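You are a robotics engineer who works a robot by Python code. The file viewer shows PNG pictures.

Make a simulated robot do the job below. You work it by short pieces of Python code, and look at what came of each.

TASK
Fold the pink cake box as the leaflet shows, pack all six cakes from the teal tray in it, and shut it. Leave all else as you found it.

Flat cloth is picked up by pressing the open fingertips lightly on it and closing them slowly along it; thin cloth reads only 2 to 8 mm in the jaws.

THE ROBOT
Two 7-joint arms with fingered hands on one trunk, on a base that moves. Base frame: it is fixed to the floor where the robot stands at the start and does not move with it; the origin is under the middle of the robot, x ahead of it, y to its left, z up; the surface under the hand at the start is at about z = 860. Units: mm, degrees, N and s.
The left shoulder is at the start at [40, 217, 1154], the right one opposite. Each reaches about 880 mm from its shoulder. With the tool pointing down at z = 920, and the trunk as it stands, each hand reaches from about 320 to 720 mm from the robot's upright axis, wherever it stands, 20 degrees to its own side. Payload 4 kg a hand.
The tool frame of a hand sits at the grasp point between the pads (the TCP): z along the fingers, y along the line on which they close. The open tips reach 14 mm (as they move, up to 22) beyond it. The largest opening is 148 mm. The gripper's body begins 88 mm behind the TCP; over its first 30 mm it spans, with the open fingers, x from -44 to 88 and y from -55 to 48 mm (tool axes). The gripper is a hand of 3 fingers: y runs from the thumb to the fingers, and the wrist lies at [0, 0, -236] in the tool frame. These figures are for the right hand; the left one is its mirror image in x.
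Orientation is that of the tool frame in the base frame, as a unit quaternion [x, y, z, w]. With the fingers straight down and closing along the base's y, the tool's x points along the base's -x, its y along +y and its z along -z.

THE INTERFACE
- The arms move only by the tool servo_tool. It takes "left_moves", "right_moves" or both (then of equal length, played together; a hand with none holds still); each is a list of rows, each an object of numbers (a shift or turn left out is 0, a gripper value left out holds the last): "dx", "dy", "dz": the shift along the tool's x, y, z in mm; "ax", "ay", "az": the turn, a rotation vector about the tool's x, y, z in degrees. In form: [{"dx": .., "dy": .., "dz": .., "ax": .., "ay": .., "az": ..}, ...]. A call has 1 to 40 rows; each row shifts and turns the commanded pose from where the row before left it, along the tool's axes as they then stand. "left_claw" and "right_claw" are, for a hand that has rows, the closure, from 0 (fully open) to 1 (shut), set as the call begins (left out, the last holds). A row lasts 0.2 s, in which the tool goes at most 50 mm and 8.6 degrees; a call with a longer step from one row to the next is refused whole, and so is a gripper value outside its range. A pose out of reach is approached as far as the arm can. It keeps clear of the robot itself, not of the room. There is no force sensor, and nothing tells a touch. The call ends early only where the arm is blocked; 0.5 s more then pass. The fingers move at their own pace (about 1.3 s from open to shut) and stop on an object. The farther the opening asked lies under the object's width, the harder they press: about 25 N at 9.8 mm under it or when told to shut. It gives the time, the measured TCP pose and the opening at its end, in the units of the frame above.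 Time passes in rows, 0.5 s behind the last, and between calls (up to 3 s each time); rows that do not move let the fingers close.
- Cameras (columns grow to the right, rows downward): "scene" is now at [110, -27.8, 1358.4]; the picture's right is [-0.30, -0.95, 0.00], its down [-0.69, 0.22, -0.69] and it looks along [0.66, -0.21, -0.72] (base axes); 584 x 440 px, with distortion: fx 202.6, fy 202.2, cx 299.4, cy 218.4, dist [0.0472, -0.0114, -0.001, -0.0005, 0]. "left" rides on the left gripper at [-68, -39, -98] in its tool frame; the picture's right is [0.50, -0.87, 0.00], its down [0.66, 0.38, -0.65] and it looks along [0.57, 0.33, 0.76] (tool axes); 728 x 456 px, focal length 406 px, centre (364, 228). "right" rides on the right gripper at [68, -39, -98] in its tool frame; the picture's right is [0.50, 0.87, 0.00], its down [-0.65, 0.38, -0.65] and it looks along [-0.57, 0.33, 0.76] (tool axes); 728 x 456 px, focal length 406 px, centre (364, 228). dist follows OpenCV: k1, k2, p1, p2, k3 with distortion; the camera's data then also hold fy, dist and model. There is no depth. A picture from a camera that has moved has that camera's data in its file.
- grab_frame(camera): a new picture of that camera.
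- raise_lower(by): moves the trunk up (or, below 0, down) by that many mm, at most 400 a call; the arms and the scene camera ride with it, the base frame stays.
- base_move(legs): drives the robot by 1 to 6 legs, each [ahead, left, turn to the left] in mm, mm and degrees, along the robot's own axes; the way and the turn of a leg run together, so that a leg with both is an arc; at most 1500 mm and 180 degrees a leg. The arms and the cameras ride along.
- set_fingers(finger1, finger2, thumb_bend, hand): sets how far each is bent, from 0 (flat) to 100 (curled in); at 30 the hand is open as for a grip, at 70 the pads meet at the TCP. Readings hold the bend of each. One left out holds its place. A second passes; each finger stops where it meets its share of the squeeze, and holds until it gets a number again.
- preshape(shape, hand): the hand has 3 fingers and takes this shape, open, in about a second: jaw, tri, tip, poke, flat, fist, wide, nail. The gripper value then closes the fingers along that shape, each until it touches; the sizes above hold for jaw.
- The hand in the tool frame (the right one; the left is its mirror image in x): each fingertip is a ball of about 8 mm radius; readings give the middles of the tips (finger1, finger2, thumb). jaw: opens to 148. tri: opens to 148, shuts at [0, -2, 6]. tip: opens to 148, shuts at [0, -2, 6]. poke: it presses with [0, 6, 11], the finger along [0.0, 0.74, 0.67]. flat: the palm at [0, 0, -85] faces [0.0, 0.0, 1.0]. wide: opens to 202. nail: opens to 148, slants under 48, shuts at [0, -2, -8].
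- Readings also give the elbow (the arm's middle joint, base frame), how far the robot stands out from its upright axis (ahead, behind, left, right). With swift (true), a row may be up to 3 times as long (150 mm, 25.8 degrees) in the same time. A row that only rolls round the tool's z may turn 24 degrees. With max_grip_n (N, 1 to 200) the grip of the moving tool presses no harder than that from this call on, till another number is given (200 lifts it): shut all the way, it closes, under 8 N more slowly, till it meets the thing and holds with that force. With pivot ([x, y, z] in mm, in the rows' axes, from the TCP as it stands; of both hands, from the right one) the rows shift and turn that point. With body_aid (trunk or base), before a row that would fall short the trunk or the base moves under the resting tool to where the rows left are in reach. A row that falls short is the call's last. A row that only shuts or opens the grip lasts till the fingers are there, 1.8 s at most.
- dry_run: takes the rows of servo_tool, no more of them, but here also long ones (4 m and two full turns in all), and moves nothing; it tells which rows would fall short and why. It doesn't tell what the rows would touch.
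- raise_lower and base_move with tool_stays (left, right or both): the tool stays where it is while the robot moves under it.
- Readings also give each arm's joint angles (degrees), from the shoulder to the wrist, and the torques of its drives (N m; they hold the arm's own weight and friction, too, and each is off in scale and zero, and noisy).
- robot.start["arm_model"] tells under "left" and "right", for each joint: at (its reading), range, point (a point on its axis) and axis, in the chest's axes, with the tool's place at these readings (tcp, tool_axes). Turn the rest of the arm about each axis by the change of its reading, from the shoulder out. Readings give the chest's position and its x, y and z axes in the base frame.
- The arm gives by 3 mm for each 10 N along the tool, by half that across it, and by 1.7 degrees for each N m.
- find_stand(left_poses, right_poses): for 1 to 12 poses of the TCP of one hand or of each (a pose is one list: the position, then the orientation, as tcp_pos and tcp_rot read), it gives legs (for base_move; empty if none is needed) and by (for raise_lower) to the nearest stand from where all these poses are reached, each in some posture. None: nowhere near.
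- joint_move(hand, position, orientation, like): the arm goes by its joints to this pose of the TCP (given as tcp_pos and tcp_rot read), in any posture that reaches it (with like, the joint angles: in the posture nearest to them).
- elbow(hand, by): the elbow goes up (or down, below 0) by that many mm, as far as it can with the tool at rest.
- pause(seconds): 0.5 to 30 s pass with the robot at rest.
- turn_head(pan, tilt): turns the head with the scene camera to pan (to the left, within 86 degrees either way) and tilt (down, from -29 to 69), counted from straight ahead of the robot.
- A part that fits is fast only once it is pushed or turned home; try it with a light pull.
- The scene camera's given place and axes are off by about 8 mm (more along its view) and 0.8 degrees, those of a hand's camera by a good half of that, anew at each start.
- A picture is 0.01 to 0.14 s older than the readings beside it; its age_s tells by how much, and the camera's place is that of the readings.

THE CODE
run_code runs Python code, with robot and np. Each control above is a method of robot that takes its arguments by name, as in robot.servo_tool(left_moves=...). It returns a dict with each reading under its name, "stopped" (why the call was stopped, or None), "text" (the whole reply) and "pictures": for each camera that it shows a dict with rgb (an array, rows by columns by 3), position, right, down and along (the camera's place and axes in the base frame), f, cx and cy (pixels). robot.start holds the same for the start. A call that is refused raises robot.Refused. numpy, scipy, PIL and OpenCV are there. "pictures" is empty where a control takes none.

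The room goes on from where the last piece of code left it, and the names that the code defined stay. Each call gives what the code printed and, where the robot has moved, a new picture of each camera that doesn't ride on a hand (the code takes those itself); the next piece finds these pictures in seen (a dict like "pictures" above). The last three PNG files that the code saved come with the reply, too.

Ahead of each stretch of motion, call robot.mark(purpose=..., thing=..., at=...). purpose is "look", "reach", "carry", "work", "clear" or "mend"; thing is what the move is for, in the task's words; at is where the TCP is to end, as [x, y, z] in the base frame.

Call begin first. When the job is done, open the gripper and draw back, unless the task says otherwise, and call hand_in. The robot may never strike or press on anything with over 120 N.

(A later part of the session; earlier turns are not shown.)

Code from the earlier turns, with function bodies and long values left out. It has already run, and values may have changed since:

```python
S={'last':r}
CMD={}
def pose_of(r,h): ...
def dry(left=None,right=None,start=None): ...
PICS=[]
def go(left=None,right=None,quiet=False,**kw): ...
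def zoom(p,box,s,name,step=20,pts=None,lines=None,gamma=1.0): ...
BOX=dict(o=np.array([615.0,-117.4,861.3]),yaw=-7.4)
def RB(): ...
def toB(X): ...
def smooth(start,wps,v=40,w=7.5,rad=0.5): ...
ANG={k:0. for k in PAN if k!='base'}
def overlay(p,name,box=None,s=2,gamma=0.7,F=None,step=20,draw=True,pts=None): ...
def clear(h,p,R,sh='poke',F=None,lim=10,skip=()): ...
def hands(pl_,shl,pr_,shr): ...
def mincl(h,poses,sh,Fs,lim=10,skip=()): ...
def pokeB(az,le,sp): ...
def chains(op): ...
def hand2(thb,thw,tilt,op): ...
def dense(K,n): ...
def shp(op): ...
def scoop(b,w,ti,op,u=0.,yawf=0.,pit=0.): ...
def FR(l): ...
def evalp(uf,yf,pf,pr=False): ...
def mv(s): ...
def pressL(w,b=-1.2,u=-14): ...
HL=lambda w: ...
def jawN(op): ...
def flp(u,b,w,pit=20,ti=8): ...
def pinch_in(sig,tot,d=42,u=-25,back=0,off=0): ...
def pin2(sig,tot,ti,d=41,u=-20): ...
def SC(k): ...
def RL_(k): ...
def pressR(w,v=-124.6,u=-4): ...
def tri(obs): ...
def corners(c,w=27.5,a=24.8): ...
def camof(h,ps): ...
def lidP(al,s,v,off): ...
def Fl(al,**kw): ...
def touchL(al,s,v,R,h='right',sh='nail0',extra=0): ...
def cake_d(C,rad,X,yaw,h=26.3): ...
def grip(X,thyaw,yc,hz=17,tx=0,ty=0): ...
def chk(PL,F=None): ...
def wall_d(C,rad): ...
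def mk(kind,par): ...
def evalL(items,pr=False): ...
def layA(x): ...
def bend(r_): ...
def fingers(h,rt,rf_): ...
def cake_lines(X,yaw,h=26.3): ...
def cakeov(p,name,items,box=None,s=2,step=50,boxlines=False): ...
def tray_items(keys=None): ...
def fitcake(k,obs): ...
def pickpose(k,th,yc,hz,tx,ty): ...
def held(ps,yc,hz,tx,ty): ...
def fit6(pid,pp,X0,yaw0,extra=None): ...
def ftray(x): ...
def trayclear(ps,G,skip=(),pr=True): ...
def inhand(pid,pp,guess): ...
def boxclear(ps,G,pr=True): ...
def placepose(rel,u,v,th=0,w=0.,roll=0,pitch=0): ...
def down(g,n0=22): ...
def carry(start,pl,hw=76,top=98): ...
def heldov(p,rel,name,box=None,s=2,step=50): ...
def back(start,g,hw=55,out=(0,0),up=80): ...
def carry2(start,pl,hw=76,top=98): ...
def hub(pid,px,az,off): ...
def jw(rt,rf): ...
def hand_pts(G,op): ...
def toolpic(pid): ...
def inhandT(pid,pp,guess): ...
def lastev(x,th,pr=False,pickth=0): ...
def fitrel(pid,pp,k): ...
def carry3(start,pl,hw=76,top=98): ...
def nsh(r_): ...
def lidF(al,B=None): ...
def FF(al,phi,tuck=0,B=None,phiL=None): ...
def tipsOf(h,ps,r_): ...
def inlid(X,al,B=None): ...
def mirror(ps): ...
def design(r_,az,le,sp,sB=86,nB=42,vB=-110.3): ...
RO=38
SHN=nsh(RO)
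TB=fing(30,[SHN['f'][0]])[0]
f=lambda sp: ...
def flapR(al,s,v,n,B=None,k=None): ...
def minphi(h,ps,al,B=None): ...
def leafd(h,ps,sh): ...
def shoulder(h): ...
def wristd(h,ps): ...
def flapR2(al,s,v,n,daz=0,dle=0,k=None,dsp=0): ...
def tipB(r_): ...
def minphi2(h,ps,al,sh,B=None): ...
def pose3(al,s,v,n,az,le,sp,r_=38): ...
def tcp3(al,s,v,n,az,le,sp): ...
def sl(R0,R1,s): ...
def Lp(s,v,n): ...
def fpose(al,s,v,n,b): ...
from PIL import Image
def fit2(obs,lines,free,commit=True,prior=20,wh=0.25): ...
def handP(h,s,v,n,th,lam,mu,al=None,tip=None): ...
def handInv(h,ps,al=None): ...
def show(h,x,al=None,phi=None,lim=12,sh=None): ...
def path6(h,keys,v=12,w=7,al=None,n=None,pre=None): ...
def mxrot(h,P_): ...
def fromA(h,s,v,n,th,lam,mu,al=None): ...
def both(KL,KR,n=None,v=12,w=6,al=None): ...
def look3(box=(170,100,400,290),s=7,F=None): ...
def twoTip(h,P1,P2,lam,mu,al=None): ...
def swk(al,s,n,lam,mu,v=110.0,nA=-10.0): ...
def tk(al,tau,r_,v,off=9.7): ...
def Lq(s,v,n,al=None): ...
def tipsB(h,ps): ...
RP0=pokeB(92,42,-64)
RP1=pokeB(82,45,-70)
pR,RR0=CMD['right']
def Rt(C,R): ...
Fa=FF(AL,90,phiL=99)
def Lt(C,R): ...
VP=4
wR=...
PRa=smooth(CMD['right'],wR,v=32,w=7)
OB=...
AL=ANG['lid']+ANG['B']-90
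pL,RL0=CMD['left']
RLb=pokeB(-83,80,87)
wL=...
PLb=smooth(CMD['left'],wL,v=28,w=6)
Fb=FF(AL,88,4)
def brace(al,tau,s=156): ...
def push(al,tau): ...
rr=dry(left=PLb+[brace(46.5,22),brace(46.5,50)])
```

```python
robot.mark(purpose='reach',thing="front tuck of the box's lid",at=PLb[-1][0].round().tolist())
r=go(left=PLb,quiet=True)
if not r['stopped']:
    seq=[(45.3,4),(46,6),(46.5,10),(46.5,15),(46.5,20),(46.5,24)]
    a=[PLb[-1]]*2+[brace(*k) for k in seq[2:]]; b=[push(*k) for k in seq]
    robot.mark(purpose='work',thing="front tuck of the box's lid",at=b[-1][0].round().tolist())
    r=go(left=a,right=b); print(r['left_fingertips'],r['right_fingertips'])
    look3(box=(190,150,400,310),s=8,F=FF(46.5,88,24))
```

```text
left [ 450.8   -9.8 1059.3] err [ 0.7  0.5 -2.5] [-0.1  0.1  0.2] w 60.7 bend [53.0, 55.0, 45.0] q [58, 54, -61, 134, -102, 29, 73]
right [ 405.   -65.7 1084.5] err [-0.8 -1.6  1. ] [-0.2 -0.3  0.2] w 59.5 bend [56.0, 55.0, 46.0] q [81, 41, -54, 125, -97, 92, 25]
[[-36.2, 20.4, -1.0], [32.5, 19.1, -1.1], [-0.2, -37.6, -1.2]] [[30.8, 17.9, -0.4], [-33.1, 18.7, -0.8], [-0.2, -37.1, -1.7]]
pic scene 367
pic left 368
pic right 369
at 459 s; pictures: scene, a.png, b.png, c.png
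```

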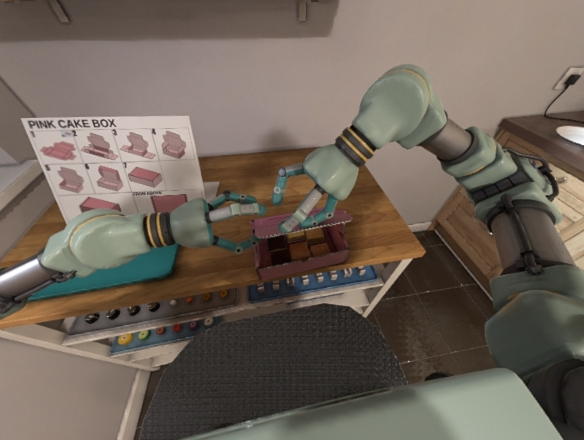

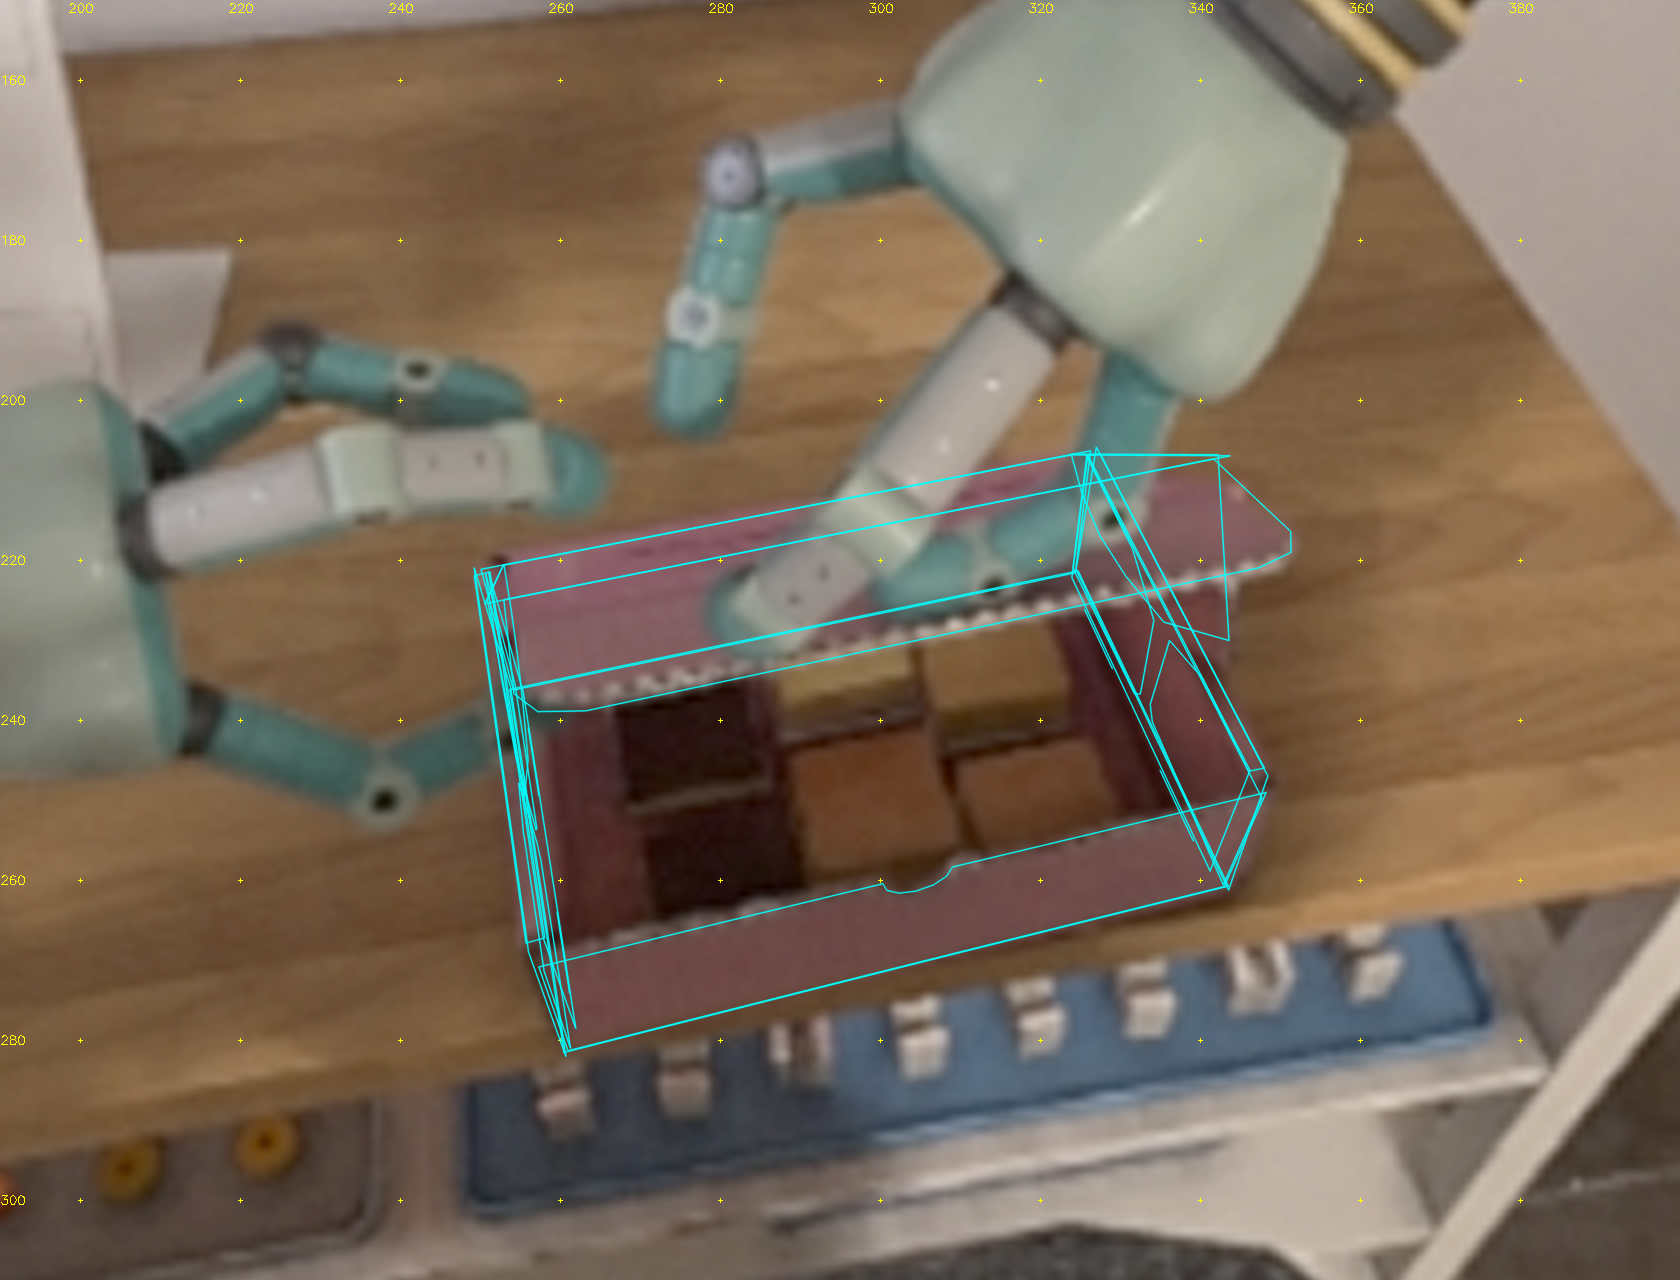

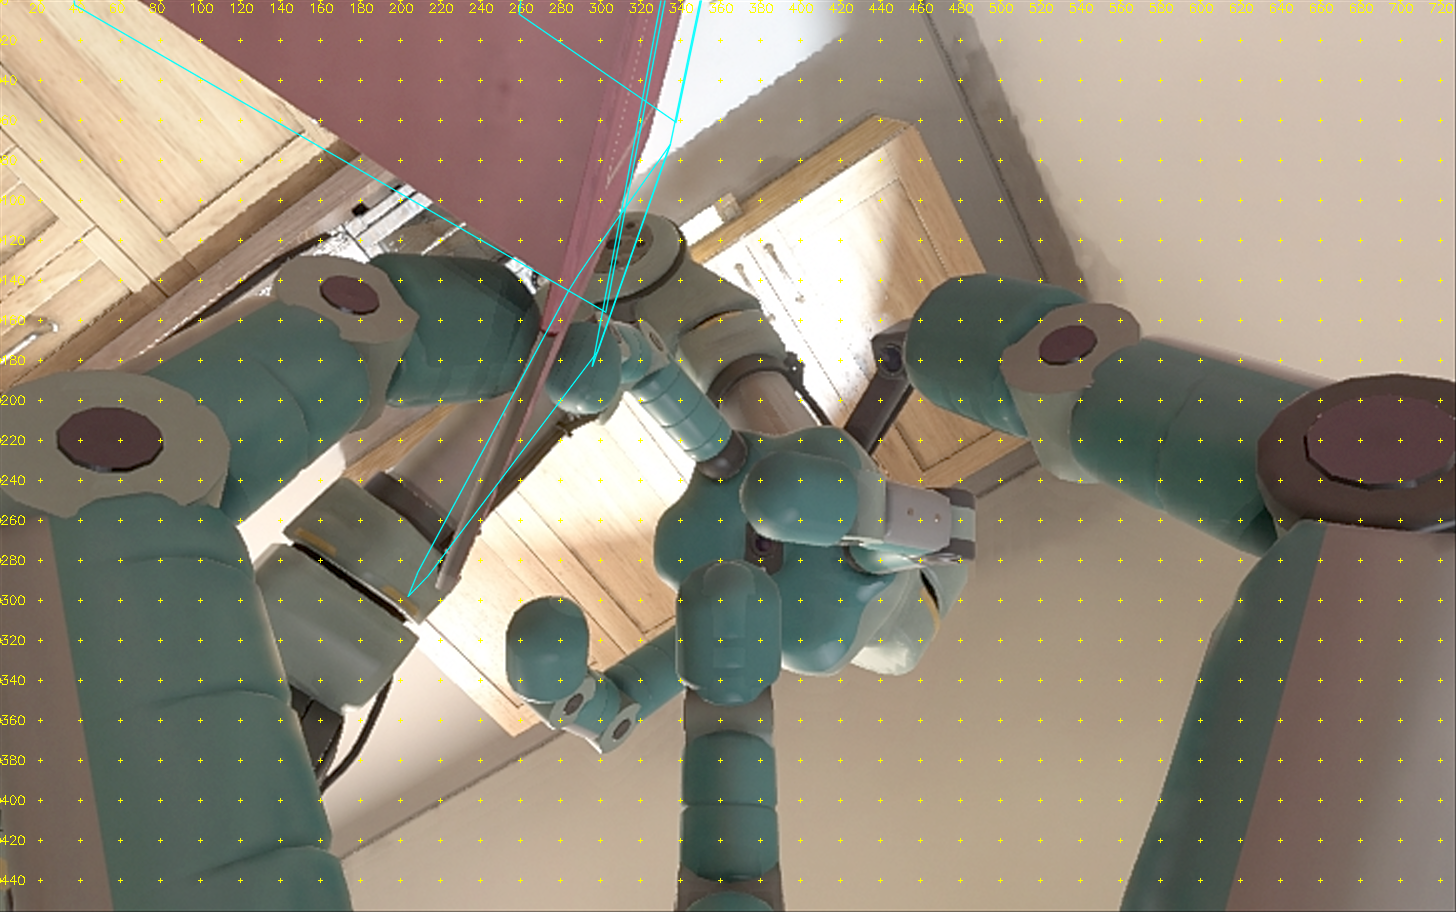

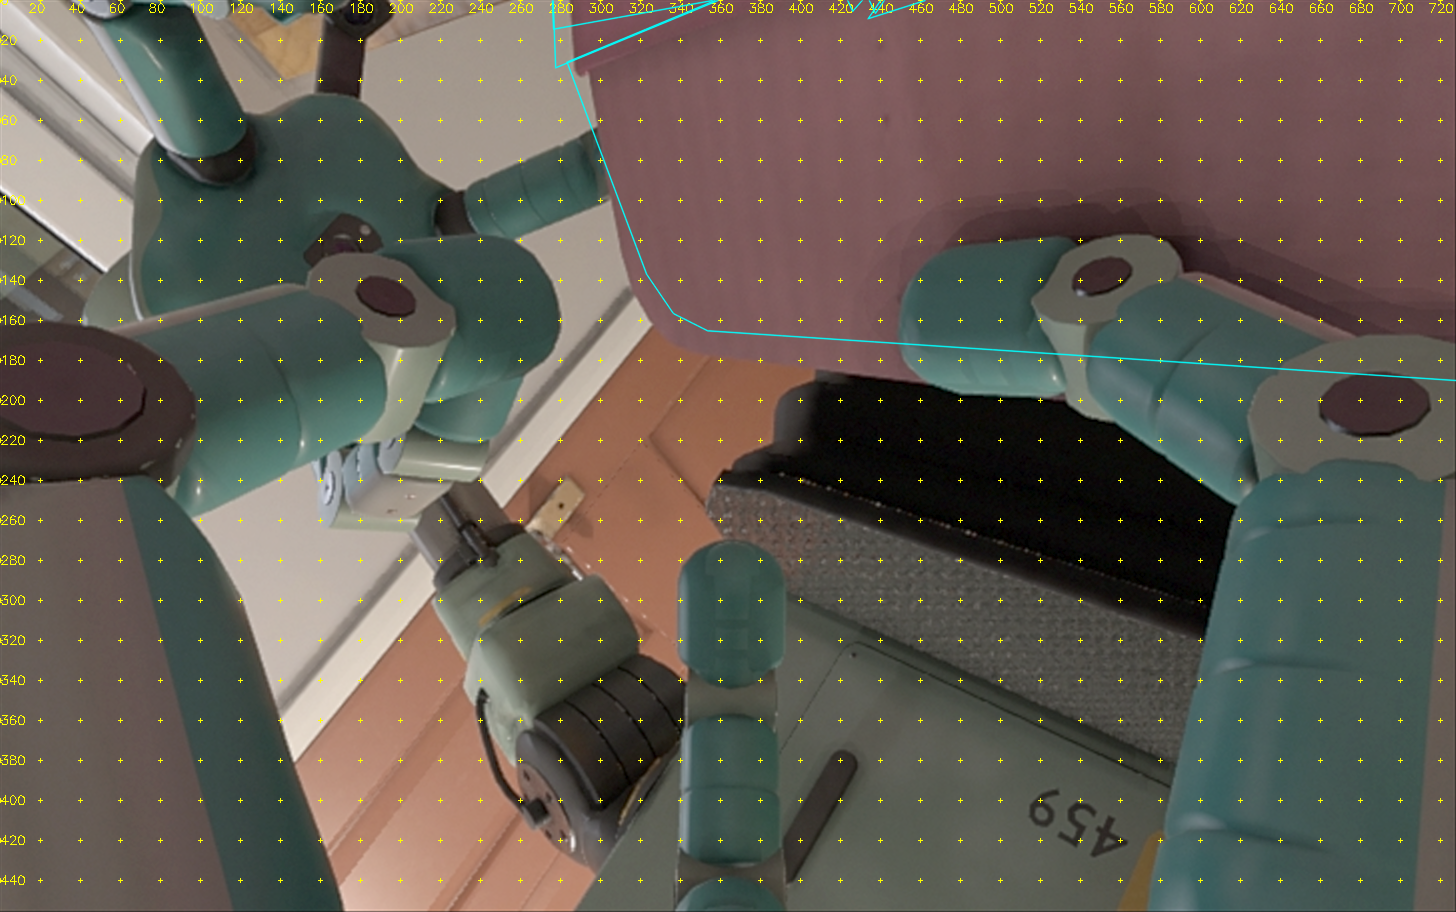

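```python
ANG['lid']=90+48.5-ANG['B']; ANG['tuck']=14; ANG['fL']=88; ANG['fR']=88
OB={367:{'FL':(261.5,281.6),'FR':(345.2,259.8),'FWl':(257.7,270.5),'FWr':(348.8,249.0),'nL':(301.2,260.2),'nR':(309.4,258.0),('tuck',351,-97,-0.8):(351.3,219.3)},
 368:{('lid',294,107,-0.8):(275,166),('fL',286.5,107,-0.8):(277,143),('tuck',355,88,-0.8):(222,292)},369:{('lid',294,107,-1.7):(287,37),('tuck',352,97,-1.7):(326,163)}}
fit2(OB,[(368,'lid',(150,107,-1.7),(280,107,-1.7),[(318,0)]),(368,'fL',(286.5,107,-0.8),(267,166,-0.8),[(86,0)]),(369,'tuck',(355,-30,-1.7),(355,80,-1.7),[(360,178),(530,200)]),(369,'tuck',(295,102,-1.7),(335,102,-1.7),[(295,45),(312,130)]),(367,'tuck',(355,-80,-0.8),(355,80,-0.8),[(262,236.6),(340,222.5)])],['x','y','yaw','lid','B','tuck'])
AL=ANG['lid']+ANG['B']-90
def realtips(h):
    ps=pose_of(S['last'],h); return [ps[0]+ps[1].apply(t) for t in S['last'][h+'_fingertips']]
for h in CMD: print(h,[inlid(x,AL).round(1).tolist() for x in realtips(h)],{k:inlid(x,AL).round(1).tolist() for k,x in tipsOf(h,CMD[h],RO).items()})
overlay(PICS[367],'a.png',(220,180,370,290),11); overlay(PICS[368],'b.png',None,2)
```

```text
res [-0.5, -0.6, -1.0, 2.4, -0.2, -0.9, 0.2, 0.8, -0.5, -0.0, -0.2, 0.3, 1.4, -0.8, -0.1, 0.7, 0.6, -0.3, 0.0, 0.9, 0.9, -1.6, 0.6, 0.1, 0.1, 3.5, -1.3, -1.9, 1.3, 1.0, -0.2, -0.9]
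[ 473.2 -101.9  861.8] -3.46 {'B': 87.4, 'lid': 52.8, 'tuck': 8.5} alpha 50.2 T [-143.5   -2.3    0. ]
left [[156.3, 95.1, 9.1], [199.9, 83.1, -42.6], [137.5, 97.0, -56.5]] {'th': [139.2, 95.7, -58.4], 'f1': [159.3, 93.8, 4.3], 'f2': [202.1, 82.0, -44.4]}
right [[199.0, 5.2, -5.0], [247.7, 45.5, -14.5], [196.3, 45.1, -53.9]] {'th': [193.8, 47.6, -53.4], 'f1': [197.0, 5.1, -3.3], 'f2': [246.4, 47.2, -13.9]}
at 459 s; pictures: a.png, b.png
```

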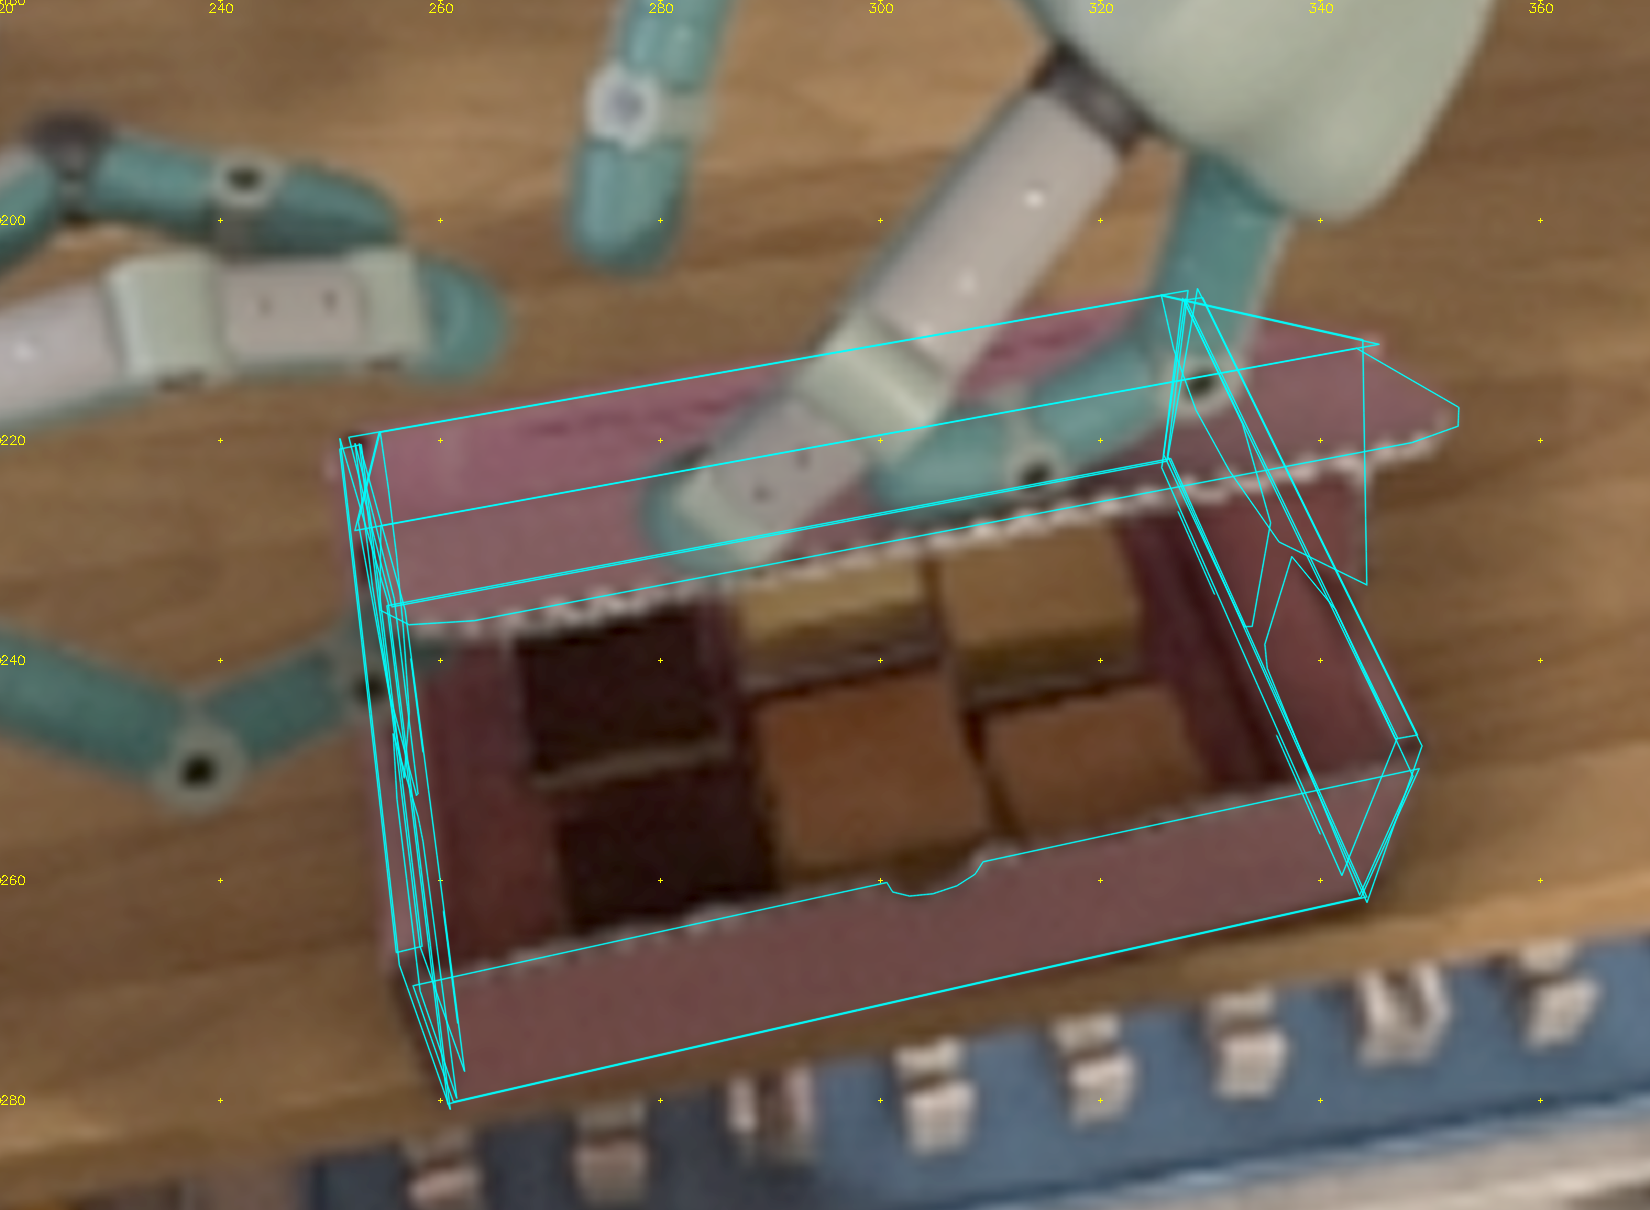

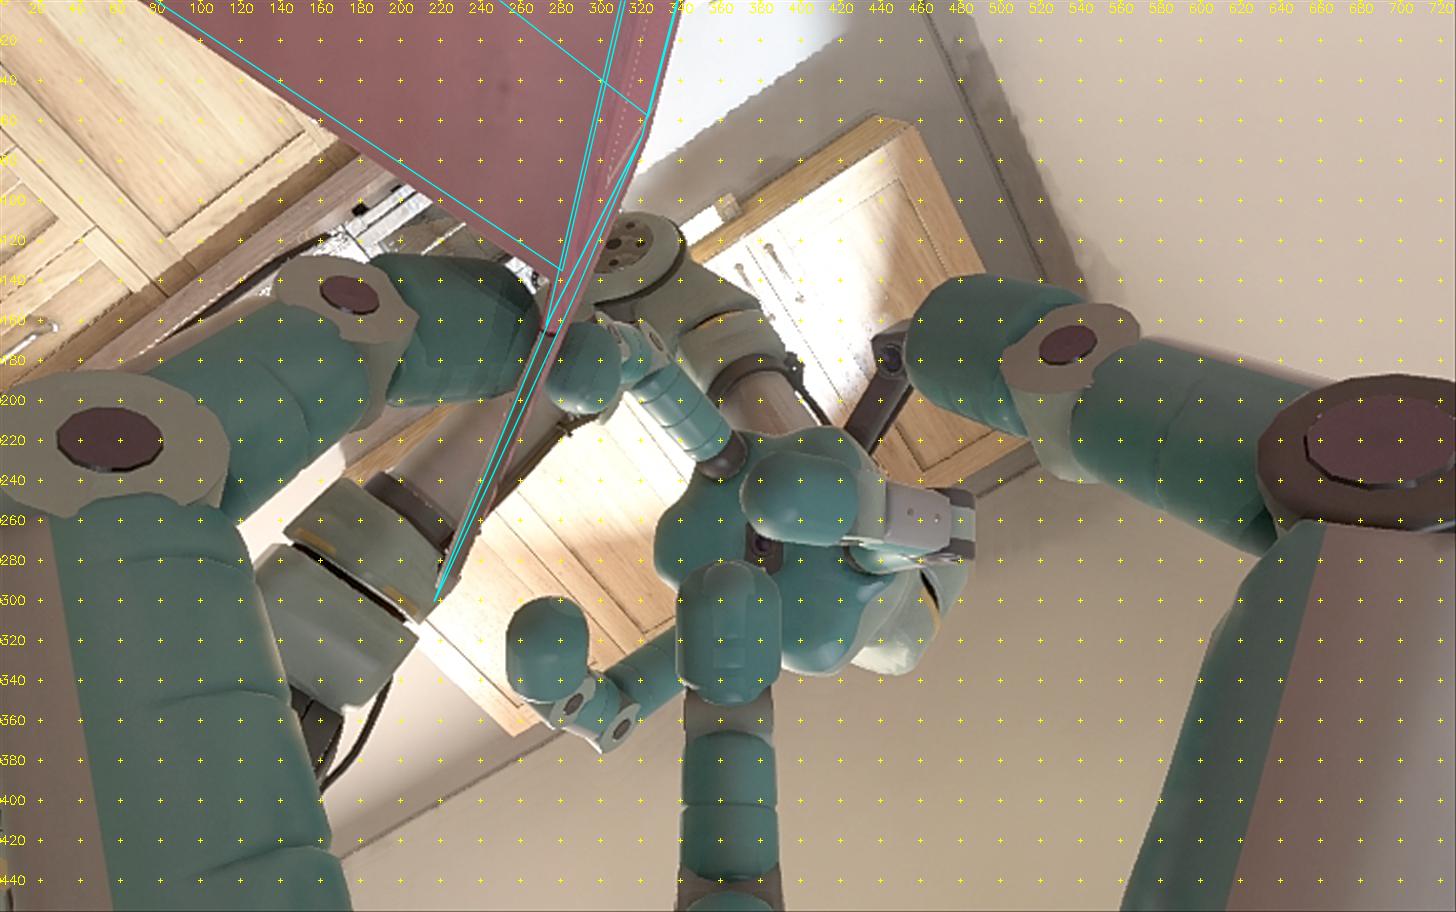

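```python
BOX['o']=np.array([473.6,-99.5,861.8]); BOX['yaw']=-1.9
LN=[(368,'lid',(150,107,-1.7),(280,107,-1.7),[(318,0)]),(368,'fL',(286.5,107,-0.8),(267,166,-0.8),[(86,0)]),(369,'tuck',(355,-30,-1.7),(355,80,-1.7),[(360,178),(530,200)]),(369,'tuck',(295,102,-1.7),(335,102,-1.7),[(295,45),(312,130)]),(367,'tuck',(355,-80,-0.8),(355,80,-0.8),[(262,236.6),(340,222.5)])]
fit2(OB,LN,['lid','B','tuck','roll','z'],commit=False)
fit2(OB,LN,['lid','B','tuck','fL'],commit=False)
a_=PICS[364]['rgb'][200:290,235:365]; b_=PICS[367]['rgb'][200:290,235:365]
Image.fromarray(np.vstack([a_,b_])).resize((130*9,180*9),Image.BICUBIC).save('a.png')
```

```text
res [-0.6, 0.0, -1.4, 0.9, -0.3, -0.3, -0.3, -0.8, -0.6, -0.5, -0.2, -0.4, 0.2, -2.5, -0.5, 1.0, 0.2, 0.0, -0.1, 0.6, 0.6, -1.4, 0.7, -0.1, 0.6, 2.9, -1.7, -3.8, 1.0, 1.1, -0.1, -2.5]
[473.6 -99.5 864.1] -1.9 {'B': 83.9, 'lid': 57.5, 'tuck': 7.8, 'roll': 0.0} alpha 51.3 T [-143.4    0.1    2.3]
res [-0.4, 0.4, -1.5, 1.3, -0.1, 0.1, -0.4, -0.3, -0.6, -0.0, -0.3, 0.1, 0.4, -2.5, -0.2, 1.8, 0.2, 0.8, -0.2, 1.0, 0.4, -1.0, 0.7, 0.2, -0.1, -0.0, -1.3, -3.2, 0.7, 0.9, -0.0, -2.4]
[473.6 -99.5 861.8] -1.9 {'B': 86.1, 'lid': 53.7, 'tuck': 9.7, 'fL': 102.0} alpha 49.9 T [-143.4    0.1    0. ]
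at 459 s; pictures: a.png
```

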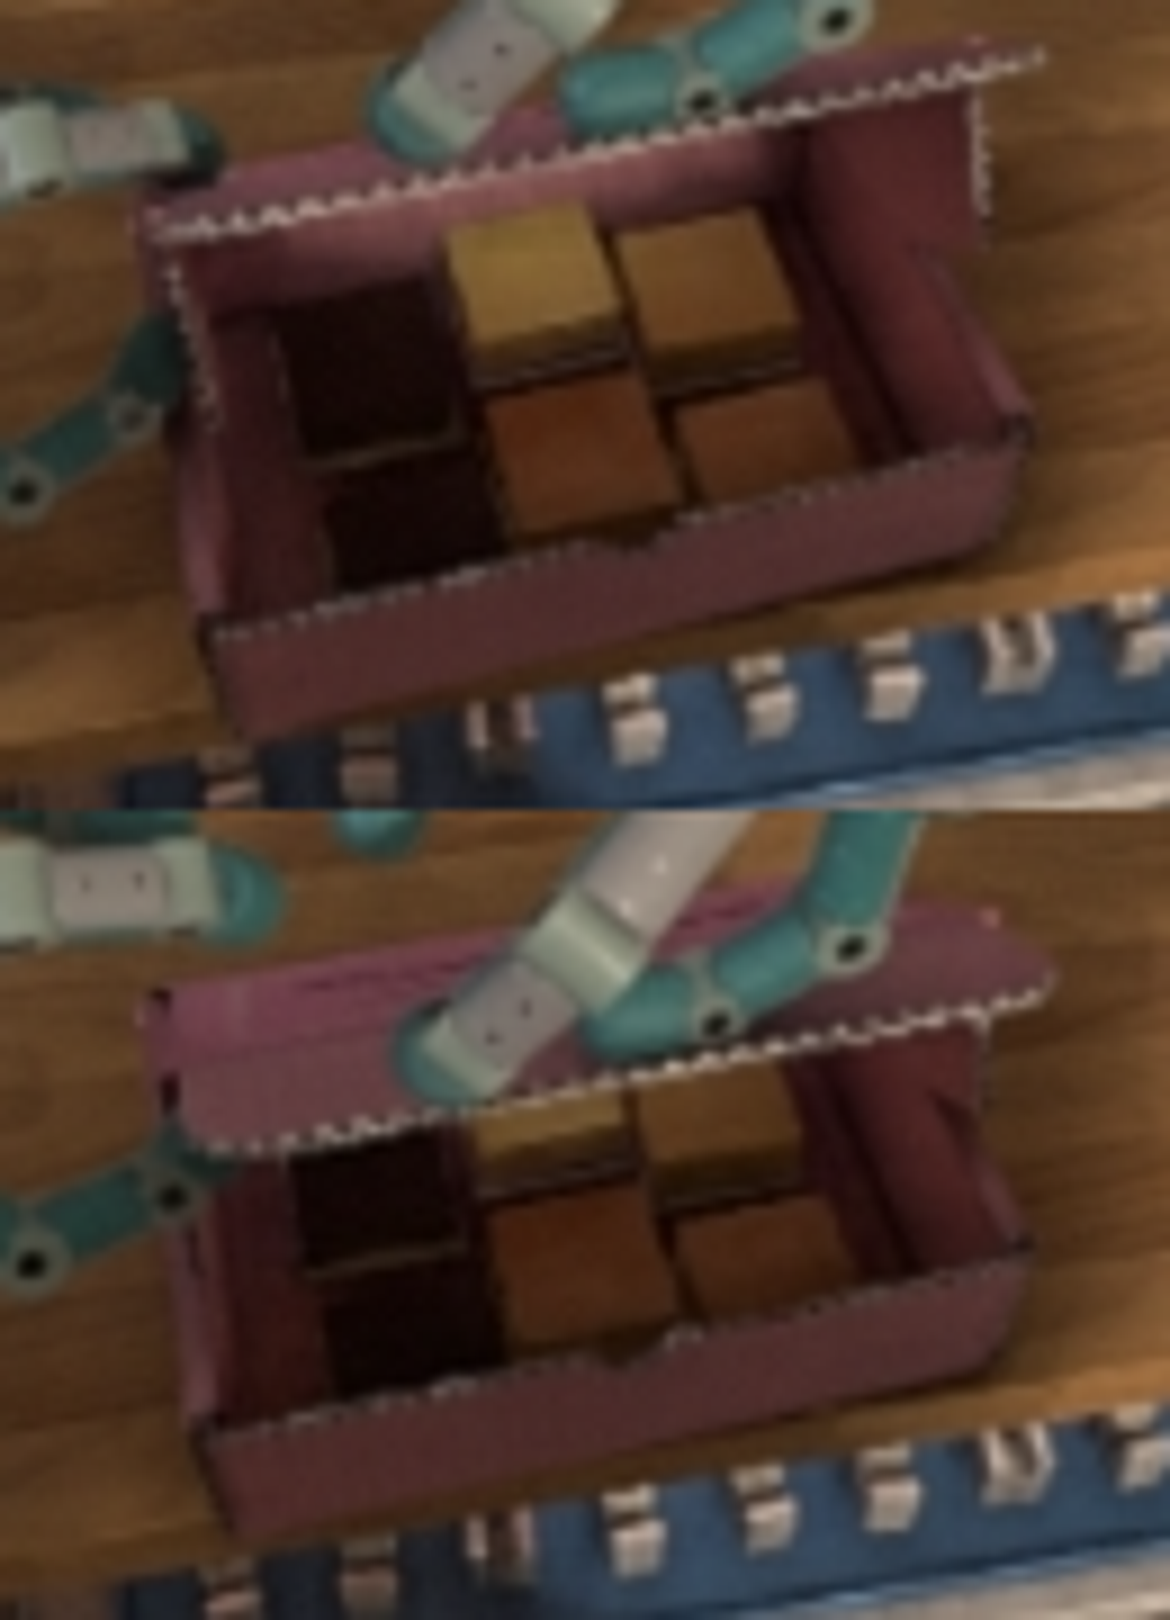

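```python
BOX['o']=np.array([473.3,-101.0,861.8]); BOX['yaw']=-3.0; ANG['B']=87; ANG['lid']=53; ANG['tuck']=9.5; AL=50
def nb(tau,s=156): return (8.2+(s-149)*np.sin(np.radians(tau)))/np.cos(np.radians(tau))
CL=CMD['left']; CR=CMD['right']; C0=toB(CR[0]+CR[1].apply(TB))
def pz(al,tau): return tk(al,tau,48-0.16*(al+tau-60),VP,off=12.5-2.8*min(1,tau/60))
print((C0-pz(50,9.5)).round(1))
seq=[13,18,24,31,38,45,51,55]
a=[(CL[0]+RB().apply(Lq(156,0,nb(t))-Lq(156,0,nb(9.5)))*0.8,CL[1]) for t in seq]
b=[Rt(C0+pz(50,t)-pz(50,9.5),sl(CR[1],RP1,np.clip((t-10)/90,0,1))) for t in seq]
for t,p,q in zip(seq,a,b): print(t,tipsB('left',p)['f1'],tipsB('right',q)['f1'],hands(p,SHN,q,SHN),clear('right',*q,SHN,F=FF(50,88,t),lim=6),clear('left',*p,SHN,F=FF(50,88,t),lim=6))
robot.mark(purpose='work',thing="front tuck of the box's lid",at=b[-1][0].round().tolist())
r=go(left=a,right=b,max_grip_n=200); print(r['left_fingertips'],r['right_fingertips'])
look3(box=(190,150,400,310),s=8,F=FF(50,88,55))
```

```text
[-0.8  0.8 -1.7]
13 [-46, 93, 166] [-72, 5, 194] (19.4, 'f20', 'th0') {'tuck:f10': -0.2, 'tuck:f11': -0.2} {'lid:f10': 3.6, 'tuck:f10': -6.2}
18 [-47, 93, 166] [-74, 5, 190] (19.9, 'f20', 'th0') {'tuck:f10': -0.5, 'tuck:f11': -0.5} {'lid:f10': 4.0, 'tuck:f10': -6.6}
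24 [-47, 93, 165] [-76, 5, 185] (21.1, 'f20', 'th0') {'tuck:f10': -0.8, 'tuck:f11': -0.8} {'lid:f10': 4.5, 'tuck:f10': -7.1}
31 [-48, 93, 164] [-78, 5, 180] (23.2, 'f20', 'th0') {'tuck:f10': -1.0, 'tuck:f11': -1.0} {'lid:f10': 5.2, 'tuck:f10': -7.6}
38 [-49, 93, 163] [-78, 5, 174] (25.9, 'f20', 'th0') {'tuck:f10': -1.1, 'tuck:f11': -1.1} {'tuck:f10': -8.0}
45 [-51, 93, 161] [-79, 5, 168] (28.9, 'f20', 'th0') {'tuck:f10': -1.1, 'tuck:f11': -1.1} {'tuck:f10': -8.3, 'tuck:f11': 5.1}
51 [-52, 93, 159] [-78, 5, 164] (31.8, 'f20', 'th0') {'tuck:f10': -0.9, 'tuck:f11': -0.9} {'tuck:f10': -8.6, 'tuck:f11': 3.9}
55 [-53, 93, 158] [-77, 5, 161] (33.8, 'f20', 'th0') {'tuck:f10': -0.8, 'tuck:f11': -0.8} {'tuck:f10': -8.7, 'tuck:f11': 3.1}
left [ 442.4   -9.8 1050.9] err [-0.1  0.1 -1.8] [-0.  -0.2 -0. ] w 60.0 bend [56.0, 55.0, 45.0] q [56, 54, -61, 136, -105, 28, 74]
right [ 401.4  -67.1 1049.7] err [-1.8 -2.1  1.4] [-0.7  0.5 -0. ] w 59.6 bend [56.0, 55.0, 46.0] q [75, 44, -54, 130, -102, 88, 35]
[[-31.4, 18.0, -1.4], [32.5, 19.1, -1.1], [-0.2, -37.6, -1.2]] [[31.6, 19.5, -0.9], [-33.1, 18.7, -0.8], [-0.2, -37.1, -1.7]]
pic scene 370
pic left 371
pic right 372
at 462 s; pictures: scene, a.png, b.png, c.png
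```

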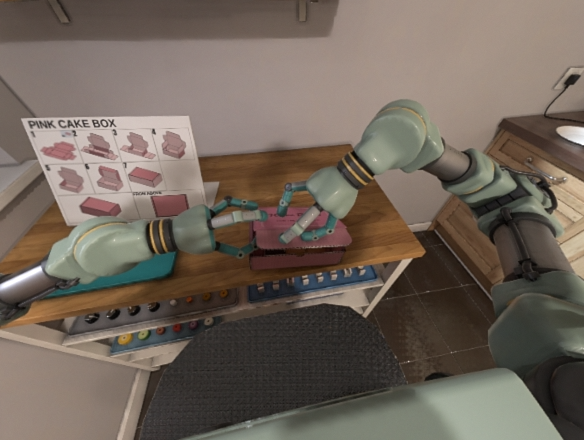

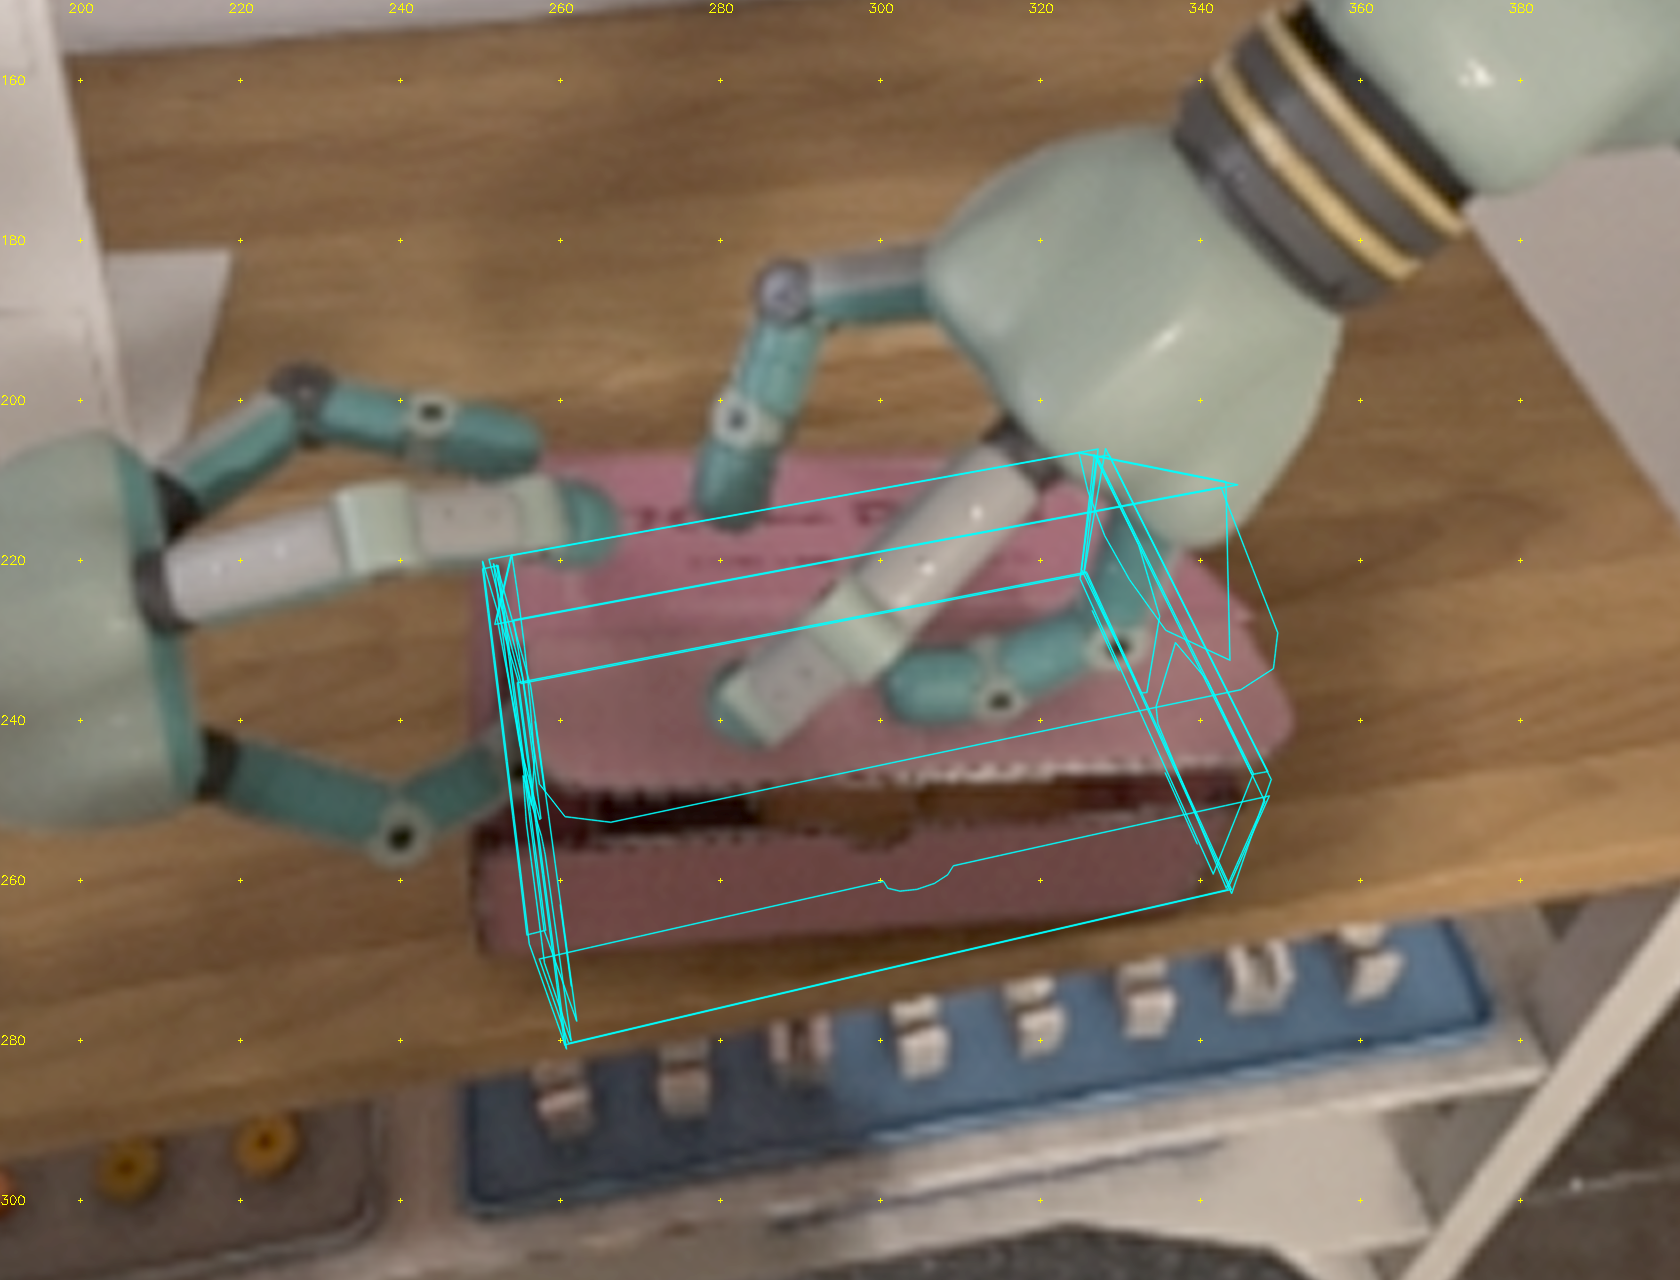

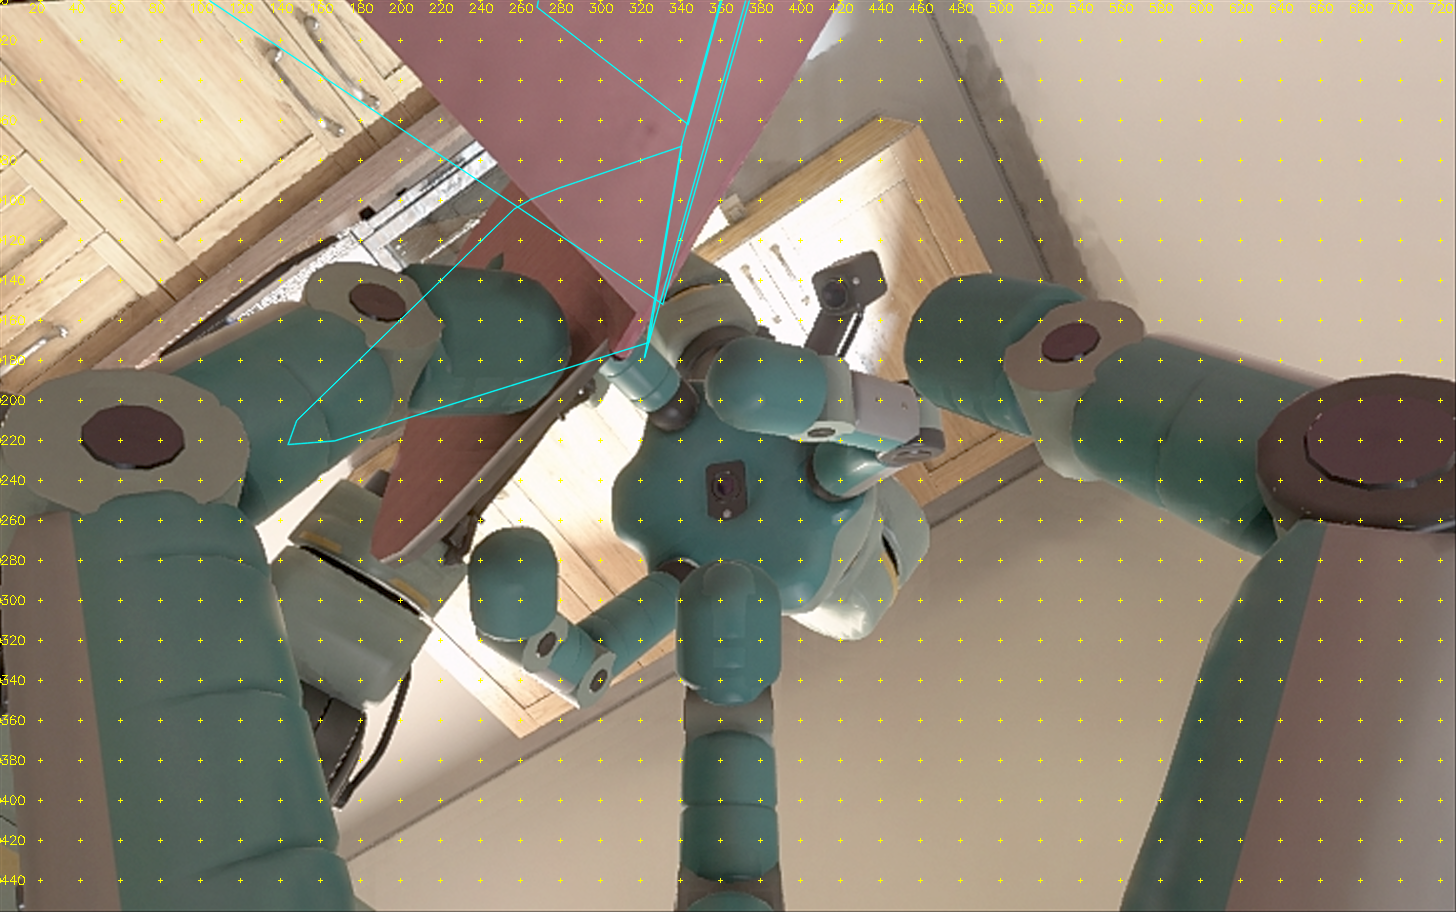

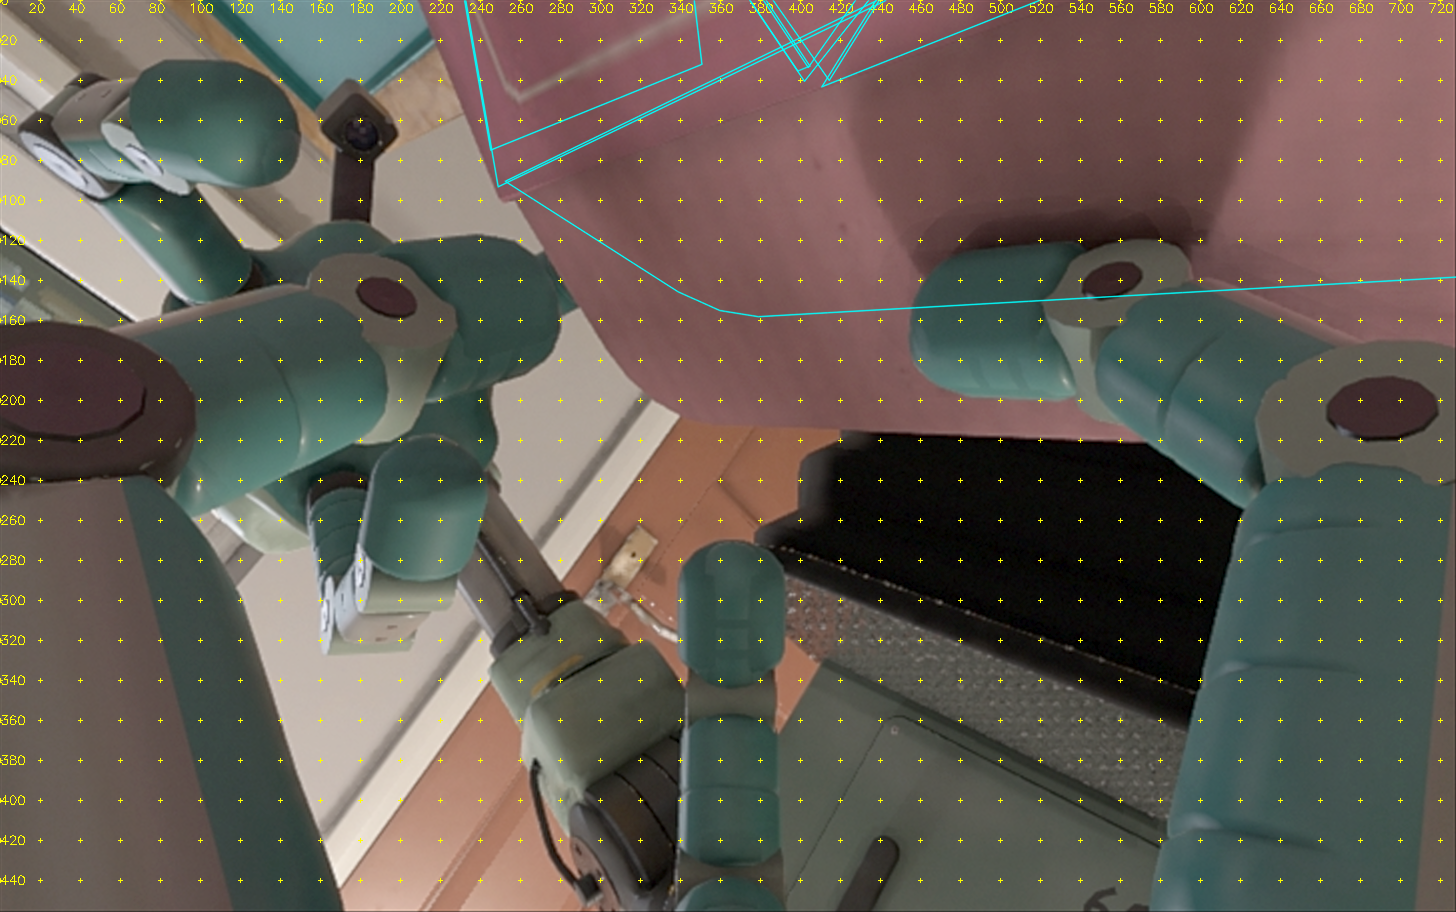

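```python
zoom(PICS[370],(230,190,370,290),12,'a.png',step=10,gamma=0.6)
zoom(PICS[371],(160,0,460,300),5,'b.png',step=20,gamma=0.7)
```

```text
at 462 s; pictures: a.png, b.png
```

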